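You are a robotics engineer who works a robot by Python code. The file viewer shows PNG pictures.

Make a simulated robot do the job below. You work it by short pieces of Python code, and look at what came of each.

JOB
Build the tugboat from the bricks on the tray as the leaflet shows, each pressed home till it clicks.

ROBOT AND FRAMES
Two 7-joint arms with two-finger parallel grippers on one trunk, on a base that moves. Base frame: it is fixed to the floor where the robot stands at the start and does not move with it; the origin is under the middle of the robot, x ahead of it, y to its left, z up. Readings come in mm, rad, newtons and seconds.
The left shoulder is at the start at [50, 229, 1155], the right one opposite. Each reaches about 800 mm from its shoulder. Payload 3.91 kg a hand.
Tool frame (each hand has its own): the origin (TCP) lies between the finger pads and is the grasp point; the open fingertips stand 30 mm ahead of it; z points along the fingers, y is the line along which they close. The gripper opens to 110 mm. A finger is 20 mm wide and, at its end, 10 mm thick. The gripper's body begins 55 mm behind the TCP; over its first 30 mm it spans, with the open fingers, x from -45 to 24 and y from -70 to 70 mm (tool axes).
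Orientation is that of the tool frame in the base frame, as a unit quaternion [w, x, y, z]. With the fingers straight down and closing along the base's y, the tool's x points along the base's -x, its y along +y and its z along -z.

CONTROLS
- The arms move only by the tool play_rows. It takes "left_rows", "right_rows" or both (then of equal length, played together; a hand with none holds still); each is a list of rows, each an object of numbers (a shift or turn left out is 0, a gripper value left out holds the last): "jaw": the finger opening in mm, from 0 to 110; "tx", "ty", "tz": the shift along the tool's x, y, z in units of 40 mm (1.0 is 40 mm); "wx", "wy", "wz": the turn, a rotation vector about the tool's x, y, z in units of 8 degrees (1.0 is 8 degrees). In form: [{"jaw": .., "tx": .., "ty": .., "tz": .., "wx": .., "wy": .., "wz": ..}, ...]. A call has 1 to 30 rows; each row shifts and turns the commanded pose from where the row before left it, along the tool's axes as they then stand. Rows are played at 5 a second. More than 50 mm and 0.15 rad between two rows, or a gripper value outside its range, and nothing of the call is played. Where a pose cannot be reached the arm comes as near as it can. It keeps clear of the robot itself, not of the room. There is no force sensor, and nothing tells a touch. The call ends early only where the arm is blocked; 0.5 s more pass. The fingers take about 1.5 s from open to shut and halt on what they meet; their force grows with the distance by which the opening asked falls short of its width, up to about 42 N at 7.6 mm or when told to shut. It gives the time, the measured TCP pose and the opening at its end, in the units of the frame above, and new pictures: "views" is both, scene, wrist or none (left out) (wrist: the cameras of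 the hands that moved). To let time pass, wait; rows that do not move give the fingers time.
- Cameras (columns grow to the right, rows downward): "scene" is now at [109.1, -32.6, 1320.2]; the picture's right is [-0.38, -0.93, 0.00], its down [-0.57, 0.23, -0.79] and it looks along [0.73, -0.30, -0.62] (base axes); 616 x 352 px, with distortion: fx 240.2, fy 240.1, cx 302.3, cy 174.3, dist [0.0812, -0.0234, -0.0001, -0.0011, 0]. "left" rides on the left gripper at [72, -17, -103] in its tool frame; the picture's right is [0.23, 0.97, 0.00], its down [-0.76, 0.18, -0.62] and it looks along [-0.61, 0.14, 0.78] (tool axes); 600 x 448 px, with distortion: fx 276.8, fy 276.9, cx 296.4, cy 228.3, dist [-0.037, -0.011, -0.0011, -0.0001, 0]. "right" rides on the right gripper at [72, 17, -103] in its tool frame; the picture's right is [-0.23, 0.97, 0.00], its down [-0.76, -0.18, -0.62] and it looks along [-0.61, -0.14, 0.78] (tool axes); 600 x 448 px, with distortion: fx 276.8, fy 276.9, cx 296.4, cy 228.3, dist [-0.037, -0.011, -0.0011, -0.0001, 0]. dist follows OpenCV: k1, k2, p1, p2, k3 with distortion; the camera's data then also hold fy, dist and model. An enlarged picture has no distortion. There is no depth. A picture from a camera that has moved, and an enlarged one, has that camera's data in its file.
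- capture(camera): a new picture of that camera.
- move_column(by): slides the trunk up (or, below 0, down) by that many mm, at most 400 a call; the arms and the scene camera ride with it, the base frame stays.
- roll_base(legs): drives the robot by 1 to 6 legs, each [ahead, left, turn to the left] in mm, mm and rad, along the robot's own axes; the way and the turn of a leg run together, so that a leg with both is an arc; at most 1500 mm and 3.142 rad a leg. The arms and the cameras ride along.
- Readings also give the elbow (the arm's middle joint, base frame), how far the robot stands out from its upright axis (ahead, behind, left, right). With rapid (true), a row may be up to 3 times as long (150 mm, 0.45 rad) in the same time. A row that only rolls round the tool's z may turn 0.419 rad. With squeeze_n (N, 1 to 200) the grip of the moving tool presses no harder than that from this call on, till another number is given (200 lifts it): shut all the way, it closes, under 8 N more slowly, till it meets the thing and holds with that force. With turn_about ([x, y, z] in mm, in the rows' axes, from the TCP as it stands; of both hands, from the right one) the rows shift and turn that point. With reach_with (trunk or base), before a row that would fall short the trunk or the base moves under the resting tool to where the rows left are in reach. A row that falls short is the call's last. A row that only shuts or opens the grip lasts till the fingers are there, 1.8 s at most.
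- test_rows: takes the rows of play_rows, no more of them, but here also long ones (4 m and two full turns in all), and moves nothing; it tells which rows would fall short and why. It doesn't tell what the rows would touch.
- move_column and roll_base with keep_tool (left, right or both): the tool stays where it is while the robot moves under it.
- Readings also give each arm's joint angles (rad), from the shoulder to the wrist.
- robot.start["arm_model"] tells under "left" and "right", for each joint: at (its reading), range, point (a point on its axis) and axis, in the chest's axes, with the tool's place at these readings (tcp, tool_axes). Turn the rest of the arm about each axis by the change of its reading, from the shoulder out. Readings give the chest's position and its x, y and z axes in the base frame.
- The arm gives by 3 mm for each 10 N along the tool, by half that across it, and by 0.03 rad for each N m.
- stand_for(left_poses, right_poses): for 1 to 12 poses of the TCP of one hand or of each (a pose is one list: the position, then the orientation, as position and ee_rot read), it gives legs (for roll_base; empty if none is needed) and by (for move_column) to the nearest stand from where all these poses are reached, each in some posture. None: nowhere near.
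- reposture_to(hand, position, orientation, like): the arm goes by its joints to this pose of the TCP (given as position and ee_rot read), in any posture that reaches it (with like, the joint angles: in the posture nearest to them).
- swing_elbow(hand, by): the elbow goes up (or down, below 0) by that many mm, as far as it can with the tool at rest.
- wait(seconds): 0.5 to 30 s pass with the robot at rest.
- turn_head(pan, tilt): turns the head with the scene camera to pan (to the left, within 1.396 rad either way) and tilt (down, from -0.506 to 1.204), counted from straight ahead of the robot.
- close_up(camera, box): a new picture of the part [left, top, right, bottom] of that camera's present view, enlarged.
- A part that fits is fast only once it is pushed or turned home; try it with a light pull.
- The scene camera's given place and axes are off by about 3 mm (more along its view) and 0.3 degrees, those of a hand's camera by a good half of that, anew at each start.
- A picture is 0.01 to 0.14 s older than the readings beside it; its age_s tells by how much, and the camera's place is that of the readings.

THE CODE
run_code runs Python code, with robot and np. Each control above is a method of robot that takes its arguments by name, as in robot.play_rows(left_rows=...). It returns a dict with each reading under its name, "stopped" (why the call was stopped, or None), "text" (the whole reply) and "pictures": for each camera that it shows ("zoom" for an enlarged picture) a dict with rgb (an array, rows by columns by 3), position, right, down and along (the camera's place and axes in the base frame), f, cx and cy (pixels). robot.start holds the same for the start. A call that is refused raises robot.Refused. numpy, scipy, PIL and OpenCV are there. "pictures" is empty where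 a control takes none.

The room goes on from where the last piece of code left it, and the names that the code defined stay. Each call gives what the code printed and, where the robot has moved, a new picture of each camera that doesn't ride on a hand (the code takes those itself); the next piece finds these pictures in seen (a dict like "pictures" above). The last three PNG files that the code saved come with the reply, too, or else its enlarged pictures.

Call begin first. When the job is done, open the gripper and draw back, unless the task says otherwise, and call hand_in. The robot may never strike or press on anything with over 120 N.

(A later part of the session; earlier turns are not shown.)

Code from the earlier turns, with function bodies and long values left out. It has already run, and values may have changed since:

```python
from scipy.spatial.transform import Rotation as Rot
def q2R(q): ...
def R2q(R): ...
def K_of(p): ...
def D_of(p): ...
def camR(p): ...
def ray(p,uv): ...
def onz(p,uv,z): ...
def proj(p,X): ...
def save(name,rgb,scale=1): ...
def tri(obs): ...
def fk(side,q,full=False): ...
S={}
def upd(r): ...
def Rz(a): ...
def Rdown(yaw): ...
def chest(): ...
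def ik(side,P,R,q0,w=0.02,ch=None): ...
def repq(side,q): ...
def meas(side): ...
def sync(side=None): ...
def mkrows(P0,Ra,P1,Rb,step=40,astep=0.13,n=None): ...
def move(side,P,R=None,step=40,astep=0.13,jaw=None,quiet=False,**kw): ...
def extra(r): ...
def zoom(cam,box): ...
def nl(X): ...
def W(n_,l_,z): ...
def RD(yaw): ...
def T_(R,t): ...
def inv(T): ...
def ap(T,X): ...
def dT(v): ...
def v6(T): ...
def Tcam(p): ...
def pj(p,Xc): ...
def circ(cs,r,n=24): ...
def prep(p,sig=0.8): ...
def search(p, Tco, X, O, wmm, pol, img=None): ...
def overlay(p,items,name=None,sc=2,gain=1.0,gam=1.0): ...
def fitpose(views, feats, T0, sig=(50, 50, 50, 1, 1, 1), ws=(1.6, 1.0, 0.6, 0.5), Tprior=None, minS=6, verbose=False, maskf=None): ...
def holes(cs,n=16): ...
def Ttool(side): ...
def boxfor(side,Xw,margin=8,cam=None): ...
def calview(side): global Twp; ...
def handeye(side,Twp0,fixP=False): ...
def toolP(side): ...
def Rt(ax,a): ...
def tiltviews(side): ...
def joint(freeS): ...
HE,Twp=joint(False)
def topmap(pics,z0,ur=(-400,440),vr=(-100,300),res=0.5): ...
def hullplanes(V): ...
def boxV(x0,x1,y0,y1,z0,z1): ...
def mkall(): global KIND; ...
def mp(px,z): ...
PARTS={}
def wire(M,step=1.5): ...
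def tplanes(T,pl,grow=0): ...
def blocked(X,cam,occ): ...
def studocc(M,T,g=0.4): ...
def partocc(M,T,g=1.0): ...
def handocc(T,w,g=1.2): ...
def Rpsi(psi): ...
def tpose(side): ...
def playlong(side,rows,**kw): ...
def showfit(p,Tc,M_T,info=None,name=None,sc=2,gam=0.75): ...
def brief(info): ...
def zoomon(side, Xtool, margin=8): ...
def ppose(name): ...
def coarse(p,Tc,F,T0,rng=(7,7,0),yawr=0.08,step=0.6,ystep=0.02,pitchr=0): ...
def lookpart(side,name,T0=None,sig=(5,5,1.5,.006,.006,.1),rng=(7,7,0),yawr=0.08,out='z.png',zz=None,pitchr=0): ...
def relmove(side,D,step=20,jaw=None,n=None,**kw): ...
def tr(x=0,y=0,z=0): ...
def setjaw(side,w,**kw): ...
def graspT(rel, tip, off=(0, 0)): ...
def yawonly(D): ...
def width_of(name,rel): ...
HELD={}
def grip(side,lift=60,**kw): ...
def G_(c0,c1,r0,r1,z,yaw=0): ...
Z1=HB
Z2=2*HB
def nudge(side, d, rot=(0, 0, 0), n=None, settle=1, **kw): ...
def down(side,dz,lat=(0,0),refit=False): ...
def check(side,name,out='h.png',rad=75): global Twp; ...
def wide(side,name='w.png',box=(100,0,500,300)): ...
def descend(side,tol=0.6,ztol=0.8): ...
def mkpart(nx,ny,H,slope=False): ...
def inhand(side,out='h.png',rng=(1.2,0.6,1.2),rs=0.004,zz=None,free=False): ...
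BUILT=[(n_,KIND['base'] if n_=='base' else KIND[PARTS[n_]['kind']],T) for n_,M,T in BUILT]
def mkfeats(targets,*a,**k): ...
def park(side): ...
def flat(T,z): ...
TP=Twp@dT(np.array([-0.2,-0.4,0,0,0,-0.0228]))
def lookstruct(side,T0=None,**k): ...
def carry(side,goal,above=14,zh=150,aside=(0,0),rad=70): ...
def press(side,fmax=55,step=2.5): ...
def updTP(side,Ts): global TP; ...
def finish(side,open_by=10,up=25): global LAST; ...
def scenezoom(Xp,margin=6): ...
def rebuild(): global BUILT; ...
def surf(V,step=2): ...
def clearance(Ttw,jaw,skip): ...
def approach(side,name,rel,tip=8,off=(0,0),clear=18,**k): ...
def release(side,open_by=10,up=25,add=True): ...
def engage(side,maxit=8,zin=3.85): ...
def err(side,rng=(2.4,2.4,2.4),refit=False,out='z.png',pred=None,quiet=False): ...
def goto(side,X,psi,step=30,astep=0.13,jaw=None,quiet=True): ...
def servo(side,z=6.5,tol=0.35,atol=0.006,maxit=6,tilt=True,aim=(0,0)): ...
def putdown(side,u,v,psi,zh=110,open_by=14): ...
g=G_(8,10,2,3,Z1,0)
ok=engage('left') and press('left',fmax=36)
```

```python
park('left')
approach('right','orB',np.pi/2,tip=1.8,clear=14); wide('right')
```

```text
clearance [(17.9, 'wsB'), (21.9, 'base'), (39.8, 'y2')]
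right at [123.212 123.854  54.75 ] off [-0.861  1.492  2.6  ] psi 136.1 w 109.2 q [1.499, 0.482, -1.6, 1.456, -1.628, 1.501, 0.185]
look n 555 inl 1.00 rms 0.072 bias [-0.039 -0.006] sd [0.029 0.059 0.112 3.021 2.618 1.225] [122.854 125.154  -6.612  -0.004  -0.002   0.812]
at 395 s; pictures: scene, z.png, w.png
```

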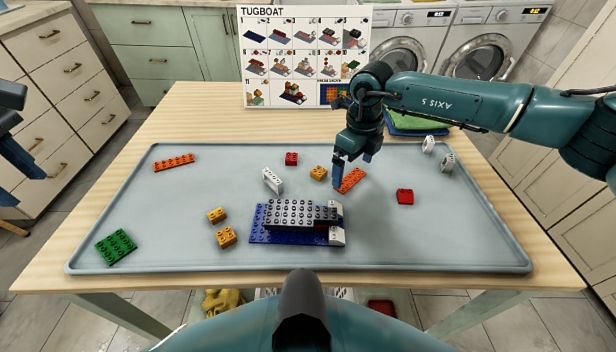

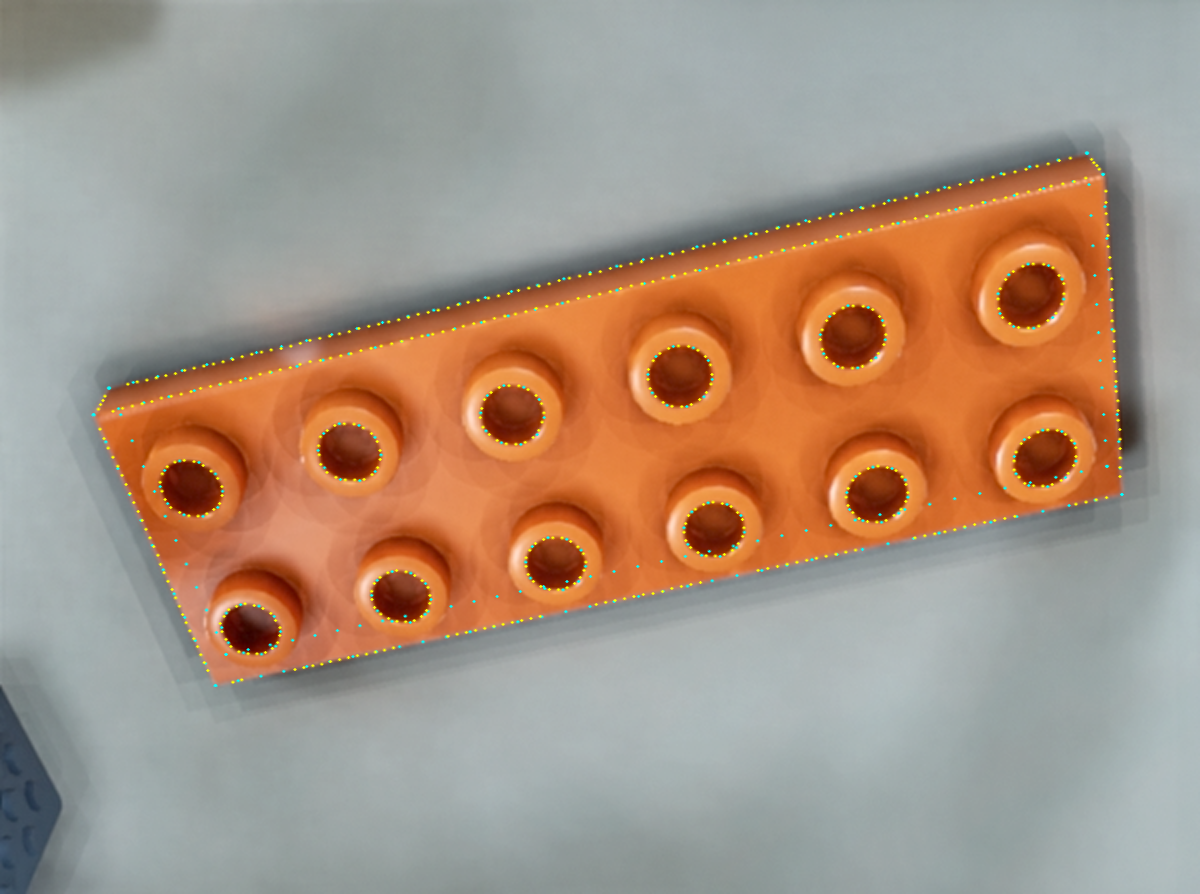

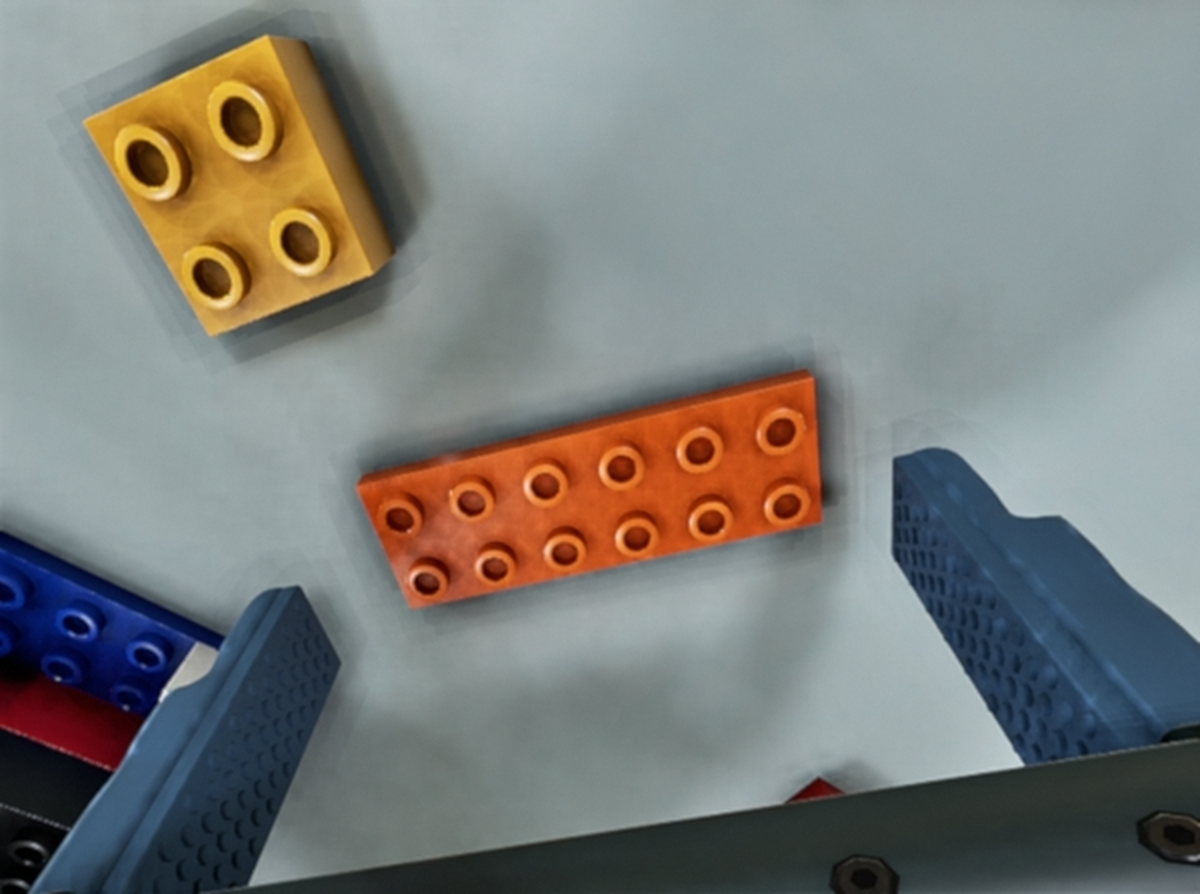

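```python
HELD['right']['G']=graspT(np.pi/2,2.0)
descend('right',ztol=0.45); grip('right',lift=70,squeeze_n=25)
```

```text
above [ 0.699 -0.211 20.923 -0.006]
  low [-0.853 -0.82   2.061  0.002] inl 0.99
  low [-0.136  0.007  1.088  0.003] inl 0.97
  low [-0.819 -0.834  0.079  0.002] inl 0.97
  low [-0.14   0.071  0.074  0.003] inl 0.99
  in hand: off nominal [-0.249 -0.005  0.165] [ 0.677 -3.485  1.879] w 94.9 n 497 inl 0.99 rms 0.094 [-0.054 -0.005]
  in hand: off nominal [-0.358 -0.032  0.296] [1.741 3.172 3.077] w 94.9 n 497 inl 0.98 rms 0.107 [-0.035 -0.014]
at 404 s; pictures: scene, z.png, h.png
```

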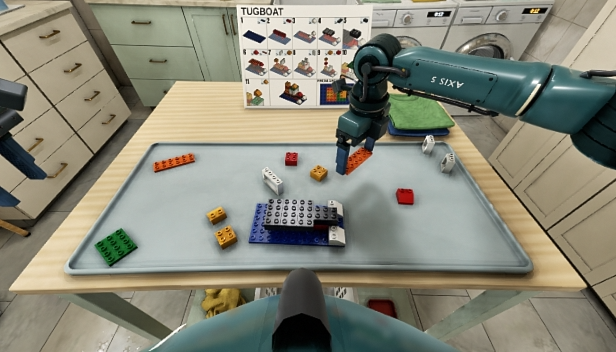

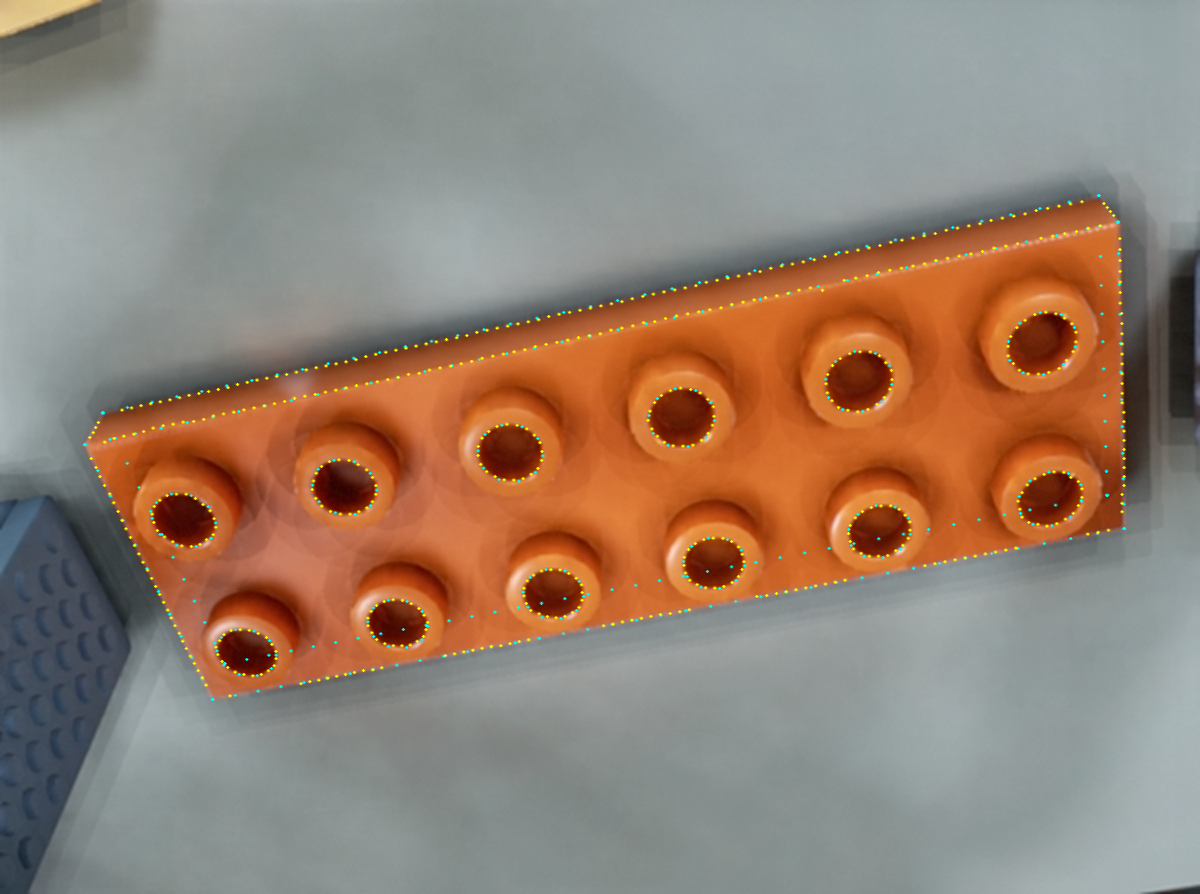

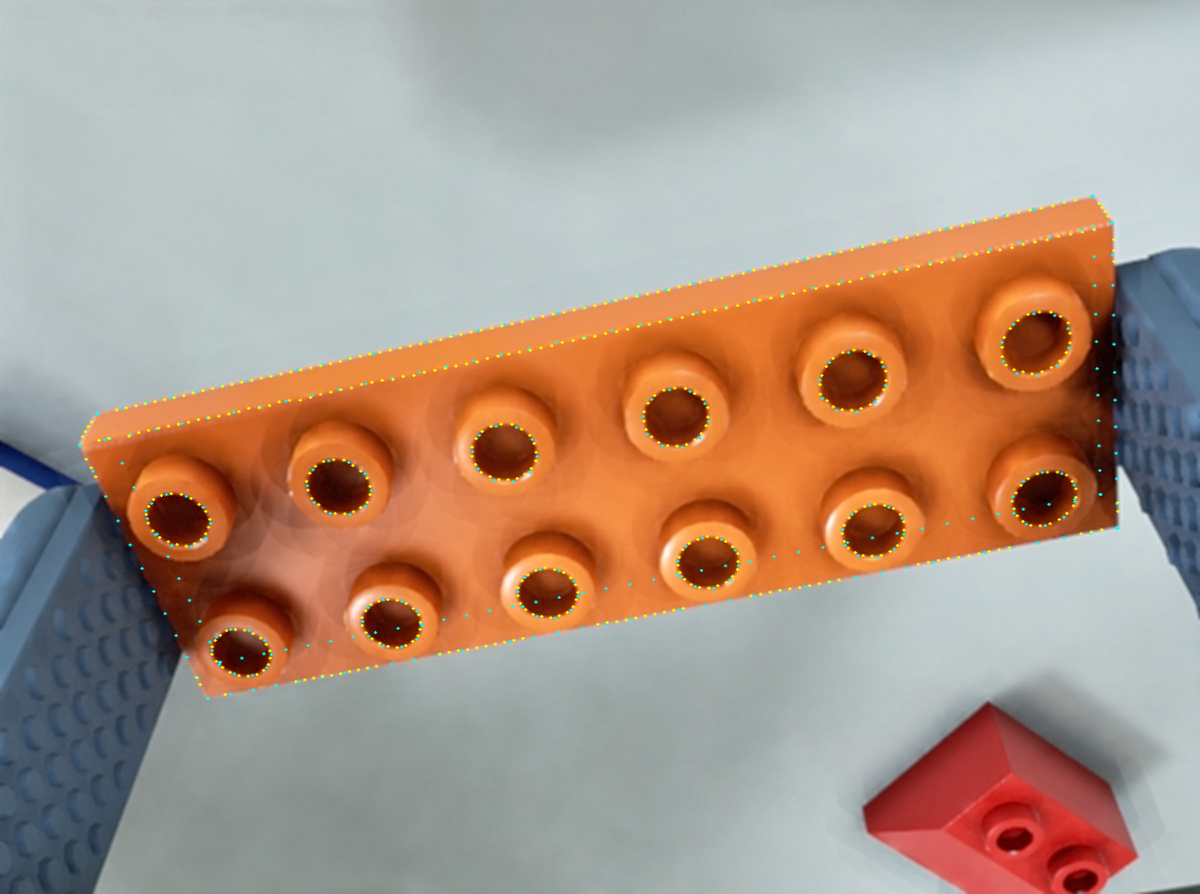

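```python
HELD['right']['bias']=(0.15,0,-0.2)
carry('right',G_(2,7,3,4,Z2,0),rad=80)
servo('right',atol=0.004)
```

```text
right at [-19.306  13.313  82.55 ] off [-0.808 -0.302 -2.145] psi 88.3 w 94.9 q [1.578, 0.202, -1.623, 1.669, -1.574, 1.517, 1.506]
  in hand: off nominal [-0.176  0.036  0.063] [ 0.896 -1.812  2.634] w 94.9 n 490 inl 0.96 rms 0.066 [-0.013  0.003]
err [ 1.192  0.941 12.51   1.957  4.182 -1.539] | n 697 inl 0.92 rms 0.087 read [-19.212  13.348  82.65 ]
err [-0.933  0.661  6.143  1.649  4.639 -1.797] | n 724 inl 0.93 rms 0.087 read [-19.212  13.348  76.35 ]
err [ 0.132 -0.285  6.229  2.63   4.588 -1.84 ] | n 708 inl 0.91 rms 0.089 read [-19.774  13.136  76.25 ]
aligned
at 412 s; pictures: scene, h.png, z.png
```

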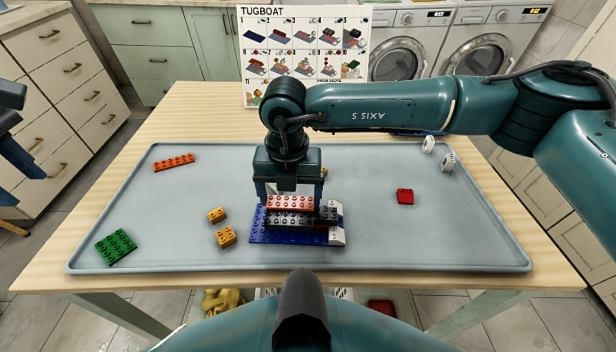

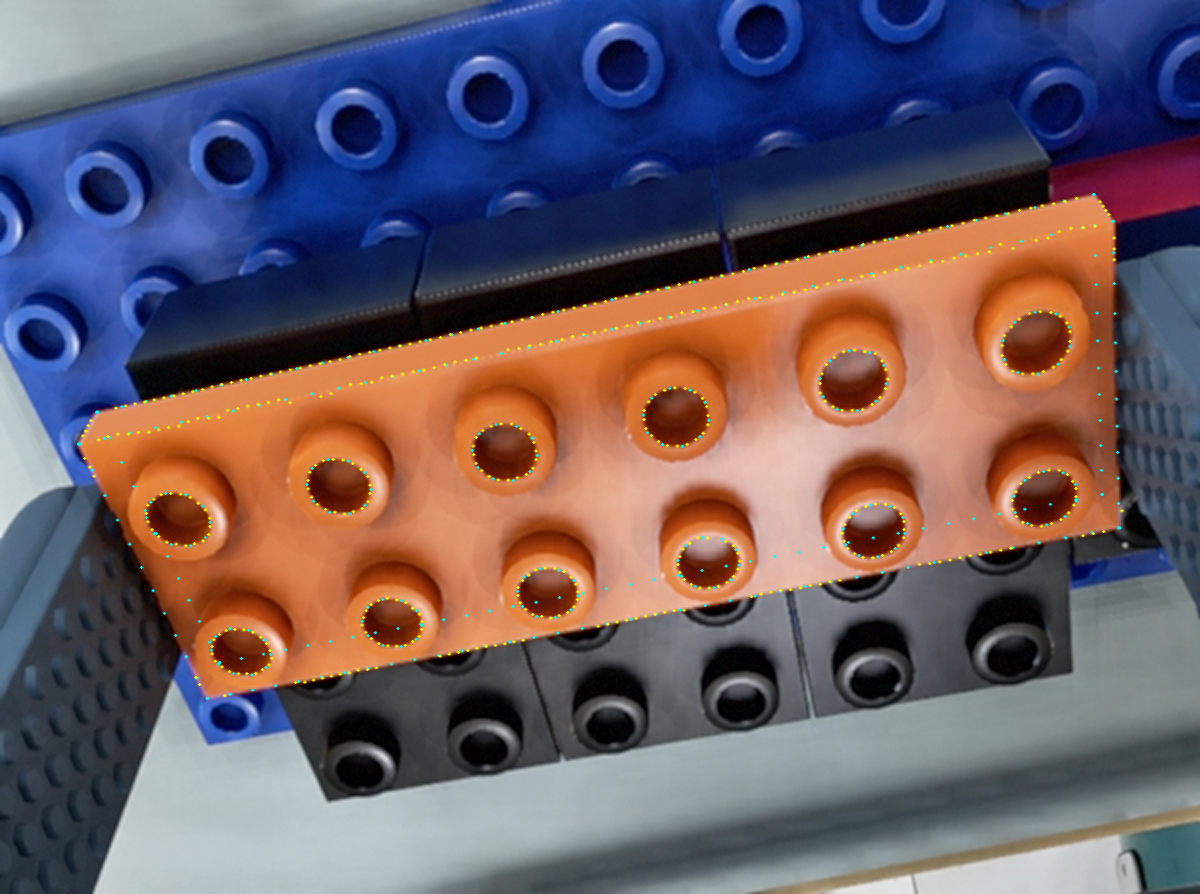

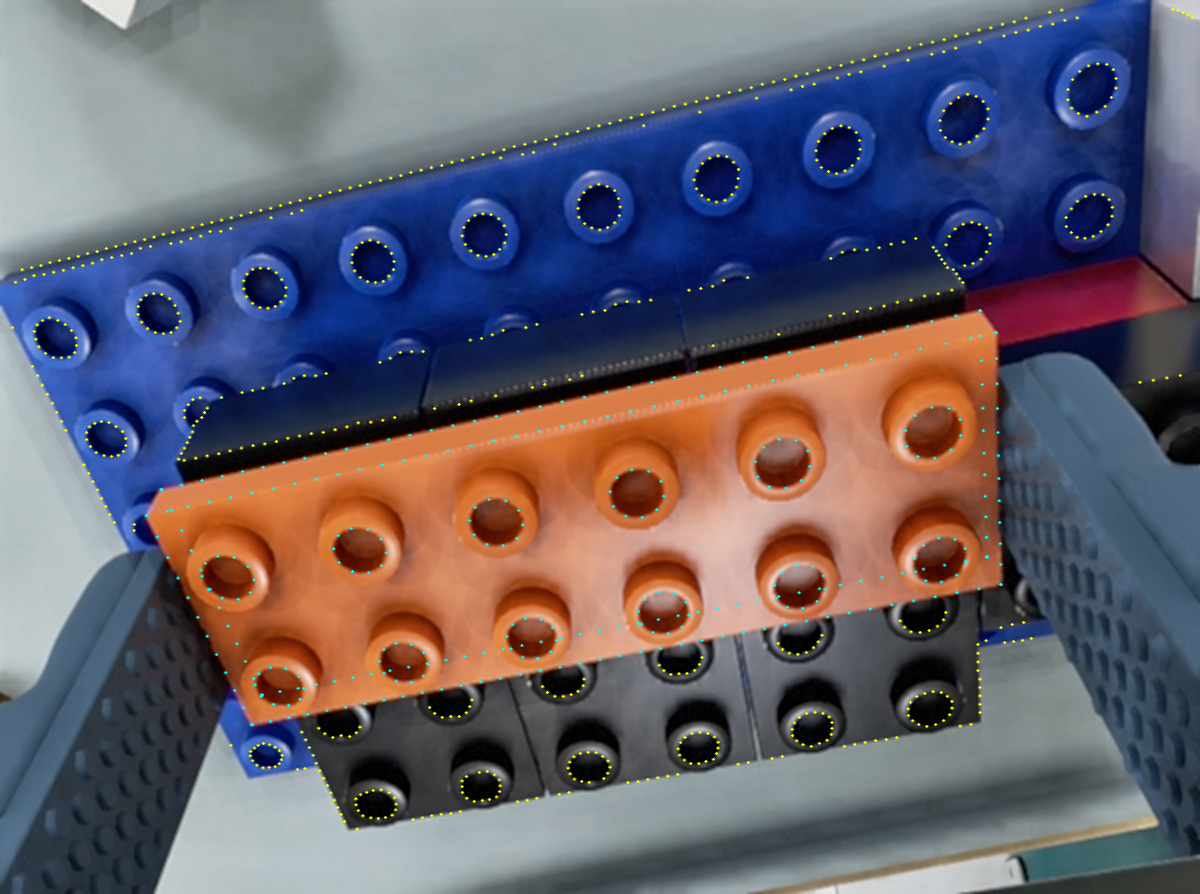

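```python
ok=engage('right')
if ok: e=down('right',1.8,refit=True)
```

```text
err [ 0.118 -0.247  5.793  2.113  4.481 -1.747] | n 710 inl 0.90 rms 0.092 read [-18.846  12.097  73.85 ]
      commanded z 4.9  -> about 3 N
err [ 0.123 -0.253  4.739  2.823  4.84  -1.801] | n 734 inl 0.91 rms 0.097 read [-19.114  11.675  73.85 ]
      commanded z 3.6  -> about 4 N
err [ 0.022  0.106  3.851  2.325  4.342 -0.011] | n 696 inl 0.93 rms 0.079 read [-19.114  11.675  73.55 ]
      commanded z 2.9  -> about 3 N
err [ 0.048  0.065  3.74   2.593  3.951 -0.046] | n 683 inl 0.93 rms 0.083 read [-19.114  11.675  73.55 ]
      commanded z 2.6  -> about 4 N
engaged
  in hand: off nominal [-0.179  0.038  0.047] [ 0.947 -2.501  2.534] w 94.9 n 492 inl 0.96 rms 0.067 [-0.018  0.004]
err [ 0.069  0.081  3.51   1.111  4.012 -0.075] | n 685 inl 0.94 rms 0.085 read [-18.029  13.047  73.25 ]
      commanded z 0.8  -> about 9 N
at 415 s; pictures: scene, h.png, z.png
```

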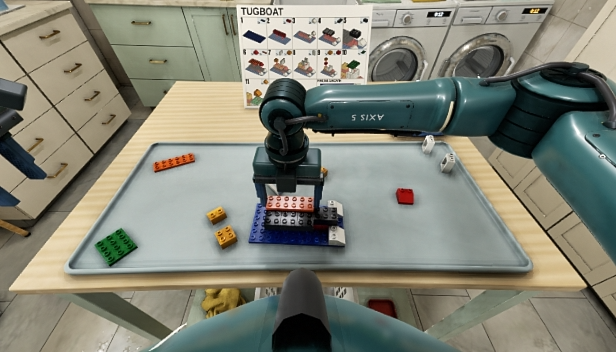

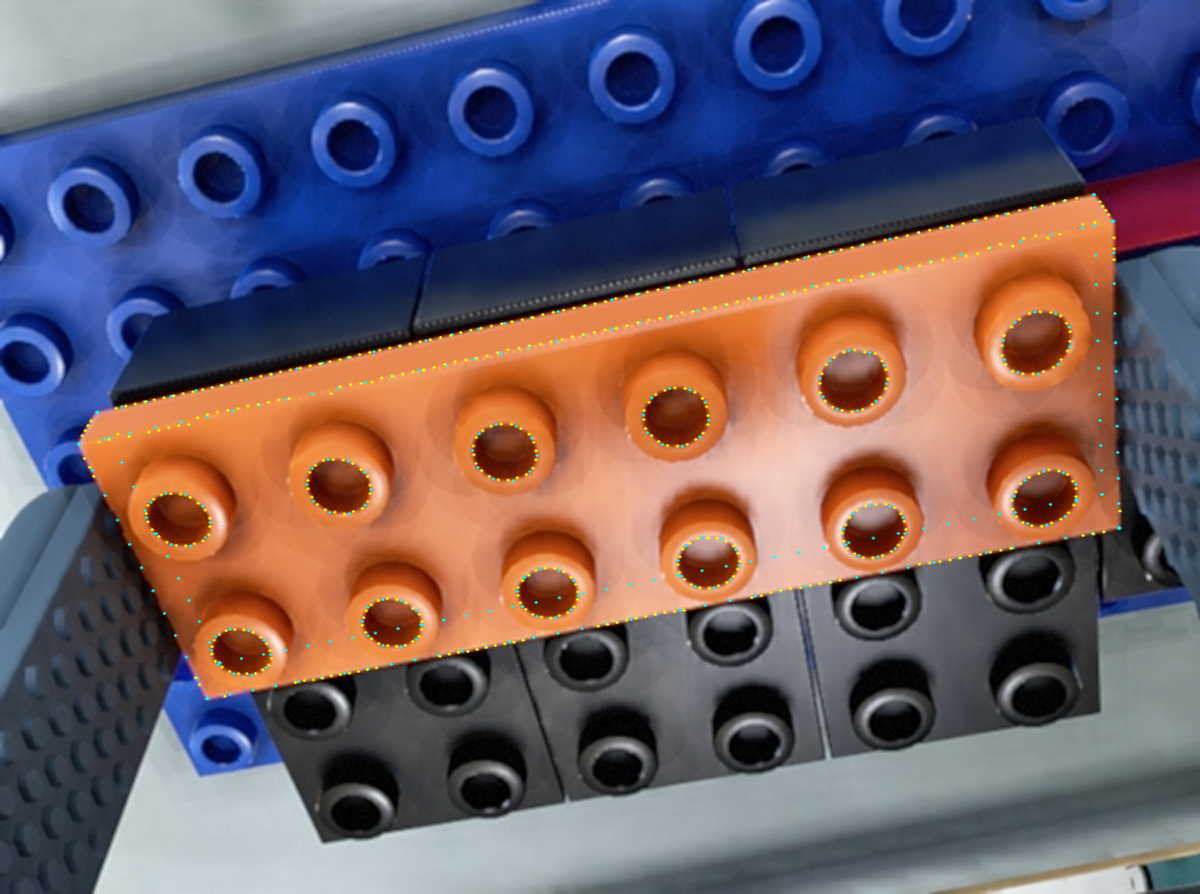

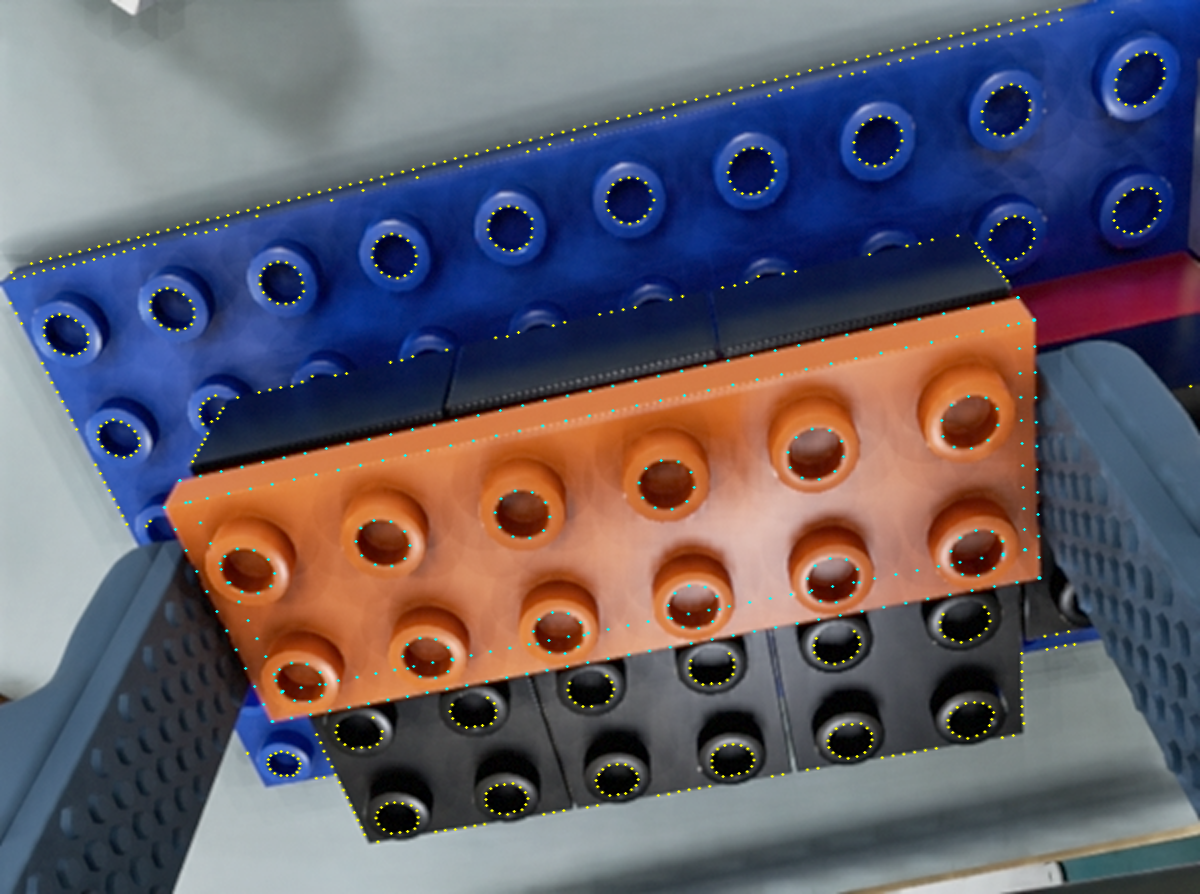

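```python
def measure(side,name,Ts0=None,z0=1.7,zr=2.4,rad=80,rng=(2.4,2.4,2.4),quiet=False):
    d=PARTS[name]; M=KIND[d['kind']]; g=d['goal']; others=[b for b in BUILT if b[0]!=name]
    Ts,i1=lookstruct(side,T0=Ts0,focus=g[:3,3],rad=rad,held=False,built=others,extra_occ=partocc(M,g,1.2)+partocc(M,tr(z=3.5)@g,1.2),out='z.png',rng=rng)
    T0=Ts@g; zz=zoomon(side,ap(T0,np.vstack([M['V'],M['st']])),14)
    def mk(T):
        Ti=inv(T); occ=handocc(Ti,S[side+'_width'])
        for n_,M2,T2 in others:
            if T2[2,3]+M2['H']>g[2,3]+0.5: occ+=partocc(M2,Ti@Ts@T2,0.6)
        return mkfeats([(M,np.eye(4))],occ,ap(Ti,HE[side][:3,3]))
    T=coarse(zz,inv(HE[side]),mk(T0),T0@tr(z=z0),(0.6,0.6,zr),0,step=0.3); T1=T
    for w_ in ((1.0,0.7),(0.5,0.45)): T,info=fitpose([(zz,inv(HE[side]))],mk(T),T,sig=(.6,.6,3,.03,.03,.02),ws=w_,Tprior=T1)
    E=inv(Ts)@T; e=np.r_[E[:3,3]-g[:3,3],Rot.from_matrix(E[:3,:3]@g[:3,:3].T).as_rotvec()]
    showfit(zz,inv(HE[side]),[(M,T)],info,'h.png'); tip=ap(inv(Ts),[0,0,30])-g[:3,3]-[0,0,M['H']+4.4]
    if not quiet: print(name,e*[1,1,1,1e3,1e3,1e3],'inl %.2f'%info['inl'],'| tips over home studs',tip)
    return e,Ts,tip
def shiftP(side,Ts,d,settle=2,step=8):
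    D=Ts@tr(*d)@inv(Ts); playlong(side,mkrows(np.zeros(3),np.eye(3),D[:3,3],np.eye(3),step=step)+[dict(tx=0)]*settle); return inv(D)@Ts
def poise(side,name,jaw,off=(0,0),z=7):
    setjaw(side,jaw,squeeze_n=200); e,Ts,tip=measure(side,name)
    for it in range(3):
        Ts=shiftP(side,Ts,[off[0]-tip[0],off[1]-tip[1],z-tip[2]] if it==0 else [0.7*(off[0]-tip[0]),0.7*(off[1]-tip[1]),0]); e,Ts,tip=measure(side,name,Ts)
        if max(abs(tip[:2]-off))<0.8: break
    return e,Ts,tip
def pushdown(side,name,st,fmax=75,step=3):
    e,Ts,tip=st; cz=tip[2]; fpk=0; prev=e[2]
    while True:
        dz=step if tip[2]-cz>1.5 else 2.0
        if e[2]>0.8: fpk=(tip[2]-cz+dz)/0.3
        shiftP(side,Ts,[0,0,-dz],settle=1); cz-=dz; e,Ts,tip=measure(side,name,Ts@tr(z=1.0)); f=(tip[2]-cz)/0.3; print('      about %.0f N'%f)
        if e[2]<0.8 and prev<0.8 and prev-e[2]<0.2 and f>=min(fpk,fmax)-3: print('home'); ok=True; break
        if f>fmax: print('force limit'); ok=False; break
        prev=e[2]
    updTP(side,Ts); shiftP(side,Ts,[0,0,tip[2]-cz+3],step=6); shiftP(side,Ts,[0,0,20]); st=measure(side,name); updTP(side,st[1]); return ok
updTP('right',HELD['right']['Ts']); release('right',open_by=12,up=25)
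st=poise('right','orB',38,off=(0,-1.5))
```

```text
plate now [-2.54  -3.852 -0.03 ]
orB [ 0.111  0.125  3.692 -1.549  4.385 -0.405] inl 0.95 | tips over home studs [-0.733  1.191 19.493]
orB [ 0.048  0.098  3.669 -3.238  4.009  0.04 ] inl 0.92 | tips over home studs [-0.861 -1.455  7.508]
orB [ 0.053  0.073  3.687 -2.661  4.897 -0.438] inl 0.93 | tips over home studs [ 0.254 -1.378  7.436]
at 420 s; pictures: scene, z.png, h.png
```

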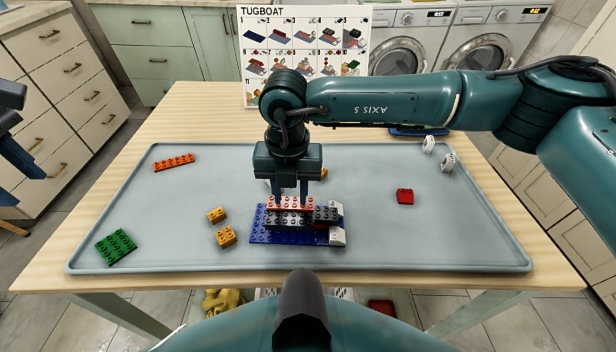

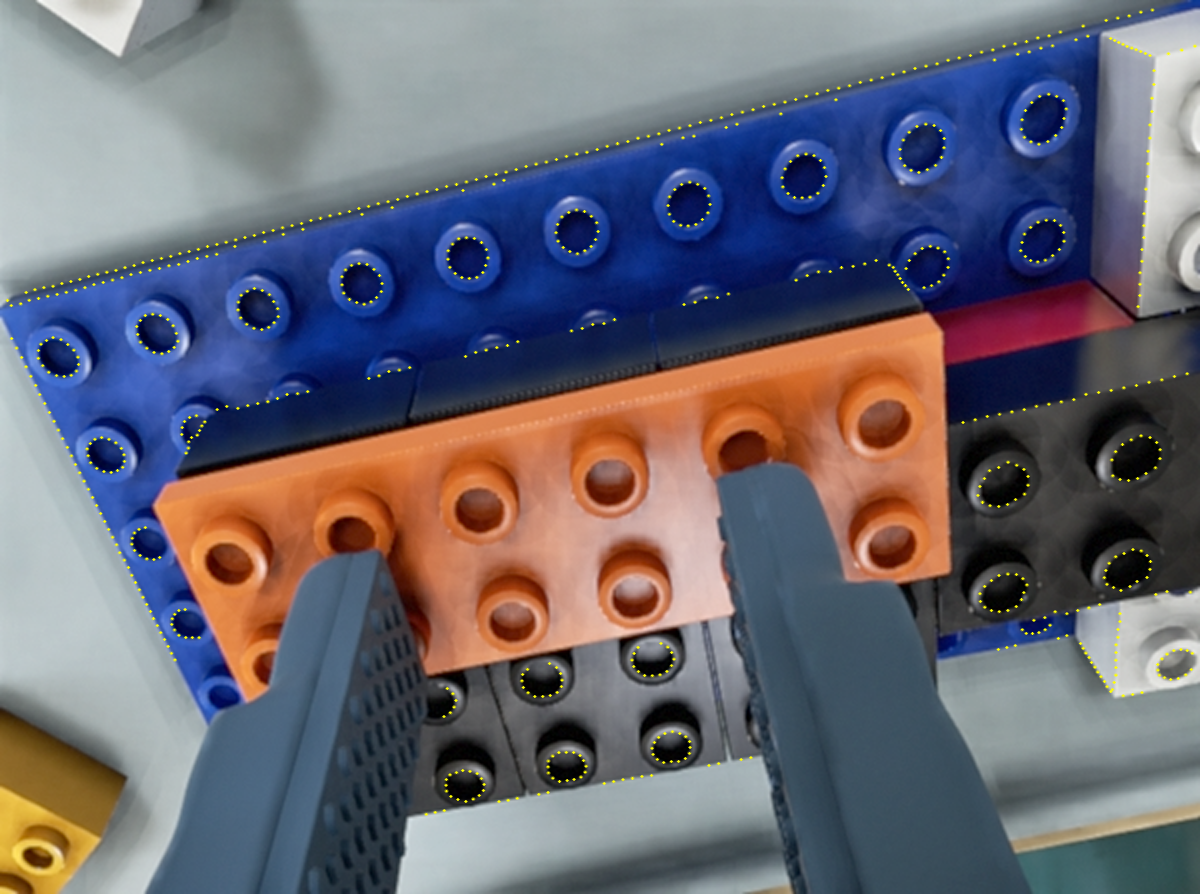

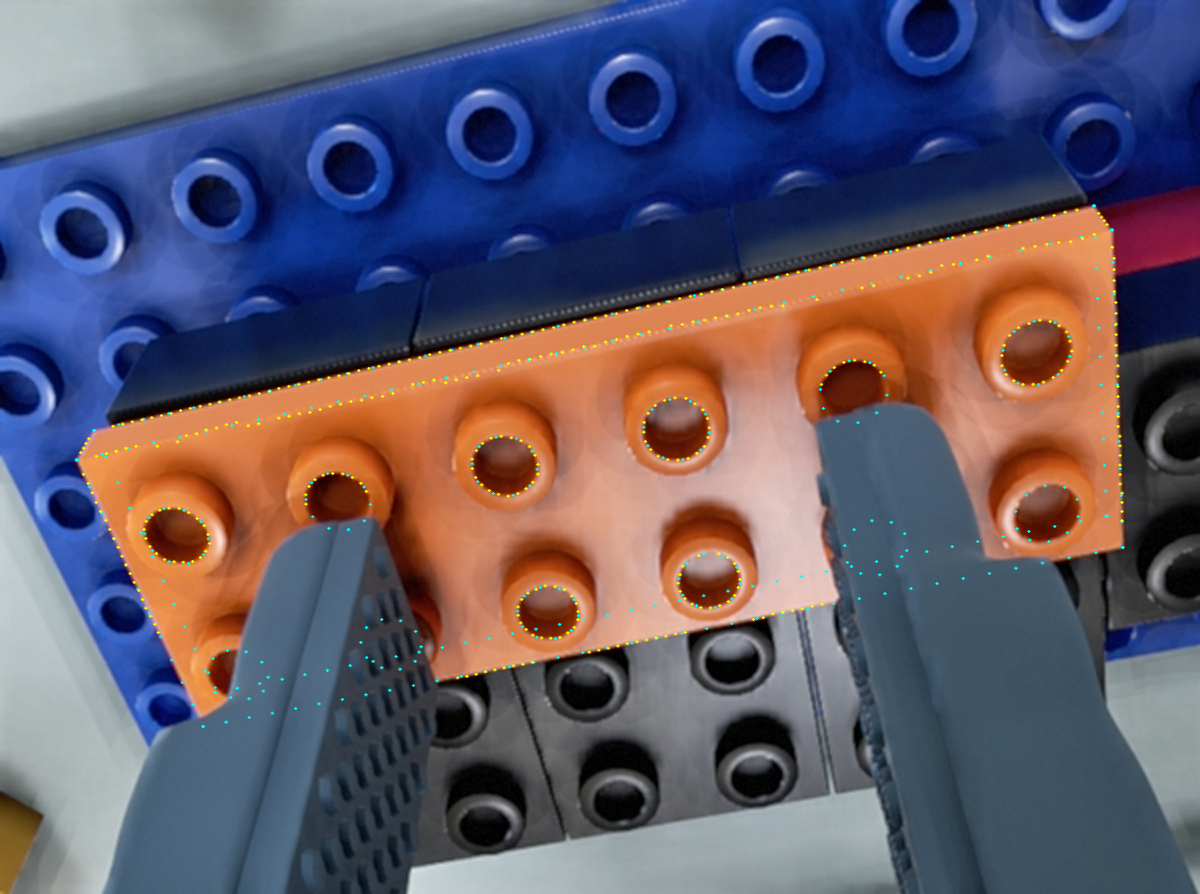

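```python
ok=pushdown('right','orB',st,fmax=70)
```

```text
orB [ 0.074  0.082  3.68  -2.087  4.74  -0.503] inl 0.93 | tips over home studs [ 0.324 -1.233  5.055]
      about -1 N
orB [ 0.076  0.085  3.666 -0.43   4.73  -0.323] inl 0.92 | tips over home studs [ 0.277 -2.355  3.444]
      about 0 N
orB [ 0.056  0.11   3.652 -0.882  3.339 -0.486] inl 0.92 | tips over home studs [ 0.241 -2.235  3.299]
      about 6 N
orB [ 0.063  0.117  3.614 -0.926  3.373 -0.624] inl 0.94 | tips over home studs [ 0.249 -2.246  3.243]
      about 16 N
orB [ 0.076  0.083  3.382 -0.294  5.816 -0.811] inl 0.94 | tips over home studs [ 0.281 -2.29   2.995]
      about 25 N
orB [ 0.062  0.08   3.179 -0.392  5.973 -0.392] inl 0.93 | tips over home studs [ 0.268 -2.283  2.783]
      about 34 N
orB [ 0.061  0.097  3.065 -1.48   5.092 -0.772] inl 0.95 | tips over home studs [ 0.248 -2.261  2.673]
      about 44 N
orB [ 0.047  0.134  0.278 -0.467  2.263 -0.795] inl 0.94 | tips over home studs [ 0.2   -2.232 -0.081]
      about 45 N
orB [ 0.068  0.129  0.204 -0.34   1.892 -1.662] inl 0.93 | tips over home studs [ 0.212 -2.223 -0.168]
      about 55 N
home
   plate now [-3.765 -4.09  -0.033]
orB [ 0.054  0.12   0.243 -1.096  2.251 -1.518] inl 0.98 | tips over home studs [ 0.852 -2.22  22.391]
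   plate now [-3.532 -2.928 -0.028]
at 427 s; pictures: scene, z.png, h.png
```

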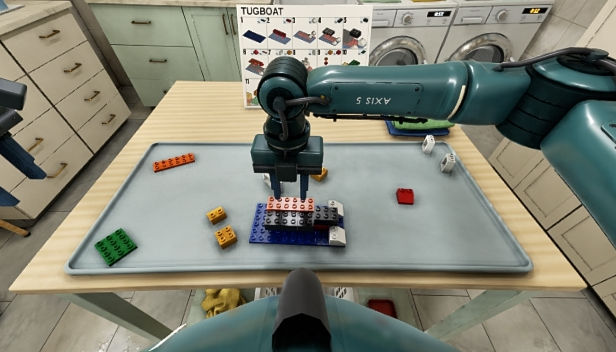

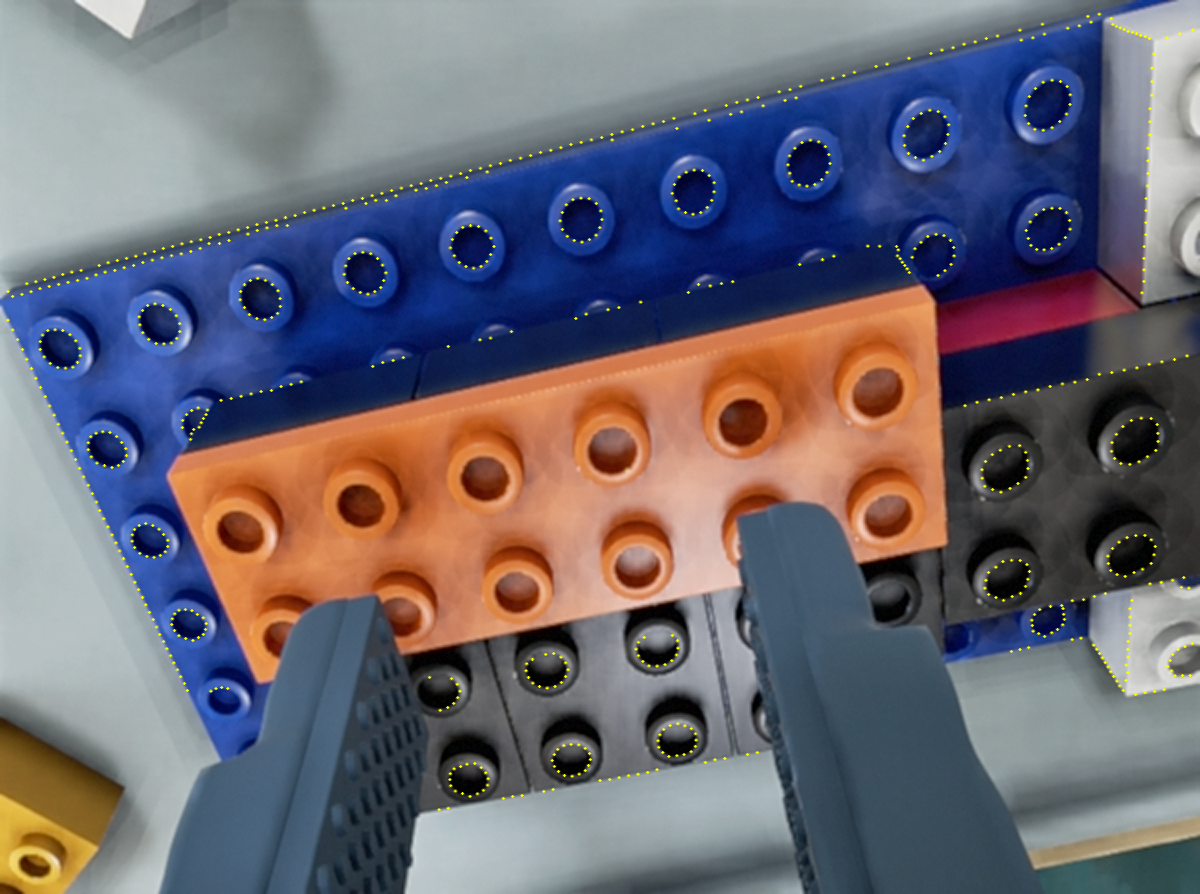

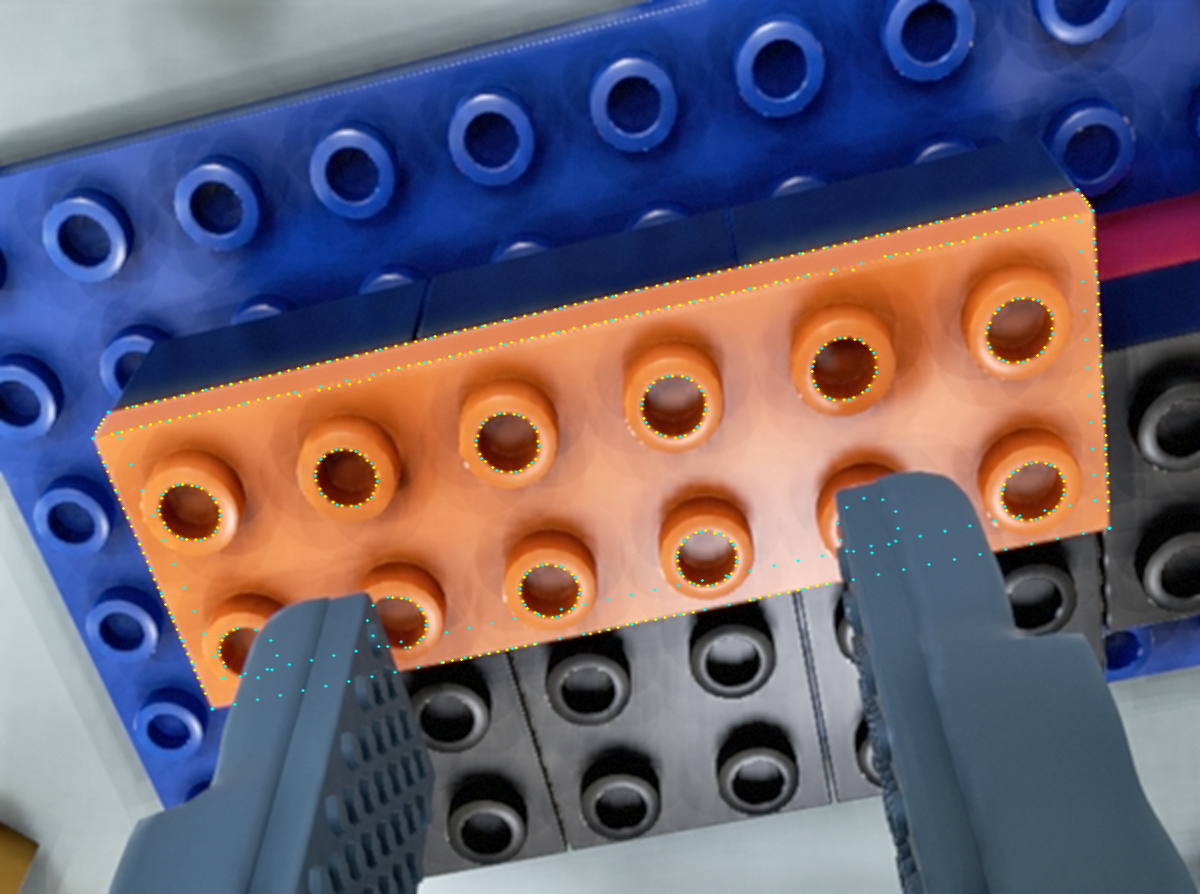

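```python
park('right')
approach('left','orA',np.pi/2,tip=2.0,clear=12)
zz=zoom('left',[60,20,540,300]); Gd=HELD['left']['T']@inv(HELD['left']['G']); w=107
fp=np.vstack([[[x,s*y,30] for x in np.linspace(-10,10,9) for y in (w/2,w/2+10)] for s in(-1,1)])
overlay(zz,[(pj(zz,ap(inv(HE['left'])@Gd,fp)),(255,0,0))],'w.png')
```

```text
clearance [(159.7, 'green'), (188.4, 'ysl'), (188.8, 'win4')]
left at [-333.348  182.276   51.85 ] off [ 0.667  0.175 -0.3  ] psi 116.6 w 108.1 q [1.414, 0.723, -1.443, 1.072, -1.684, 1.534, 0.796]
look n 550 inl 0.99 rms 0.073 bias [-0.005 -0.007] sd [0.028 0.059 0.111 3.078 2.603 1.229] [-335.23   181.111   -6.622   -0.001   -0.004    0.462]
at 438 s; pictures: scene, z.png, w.png
```

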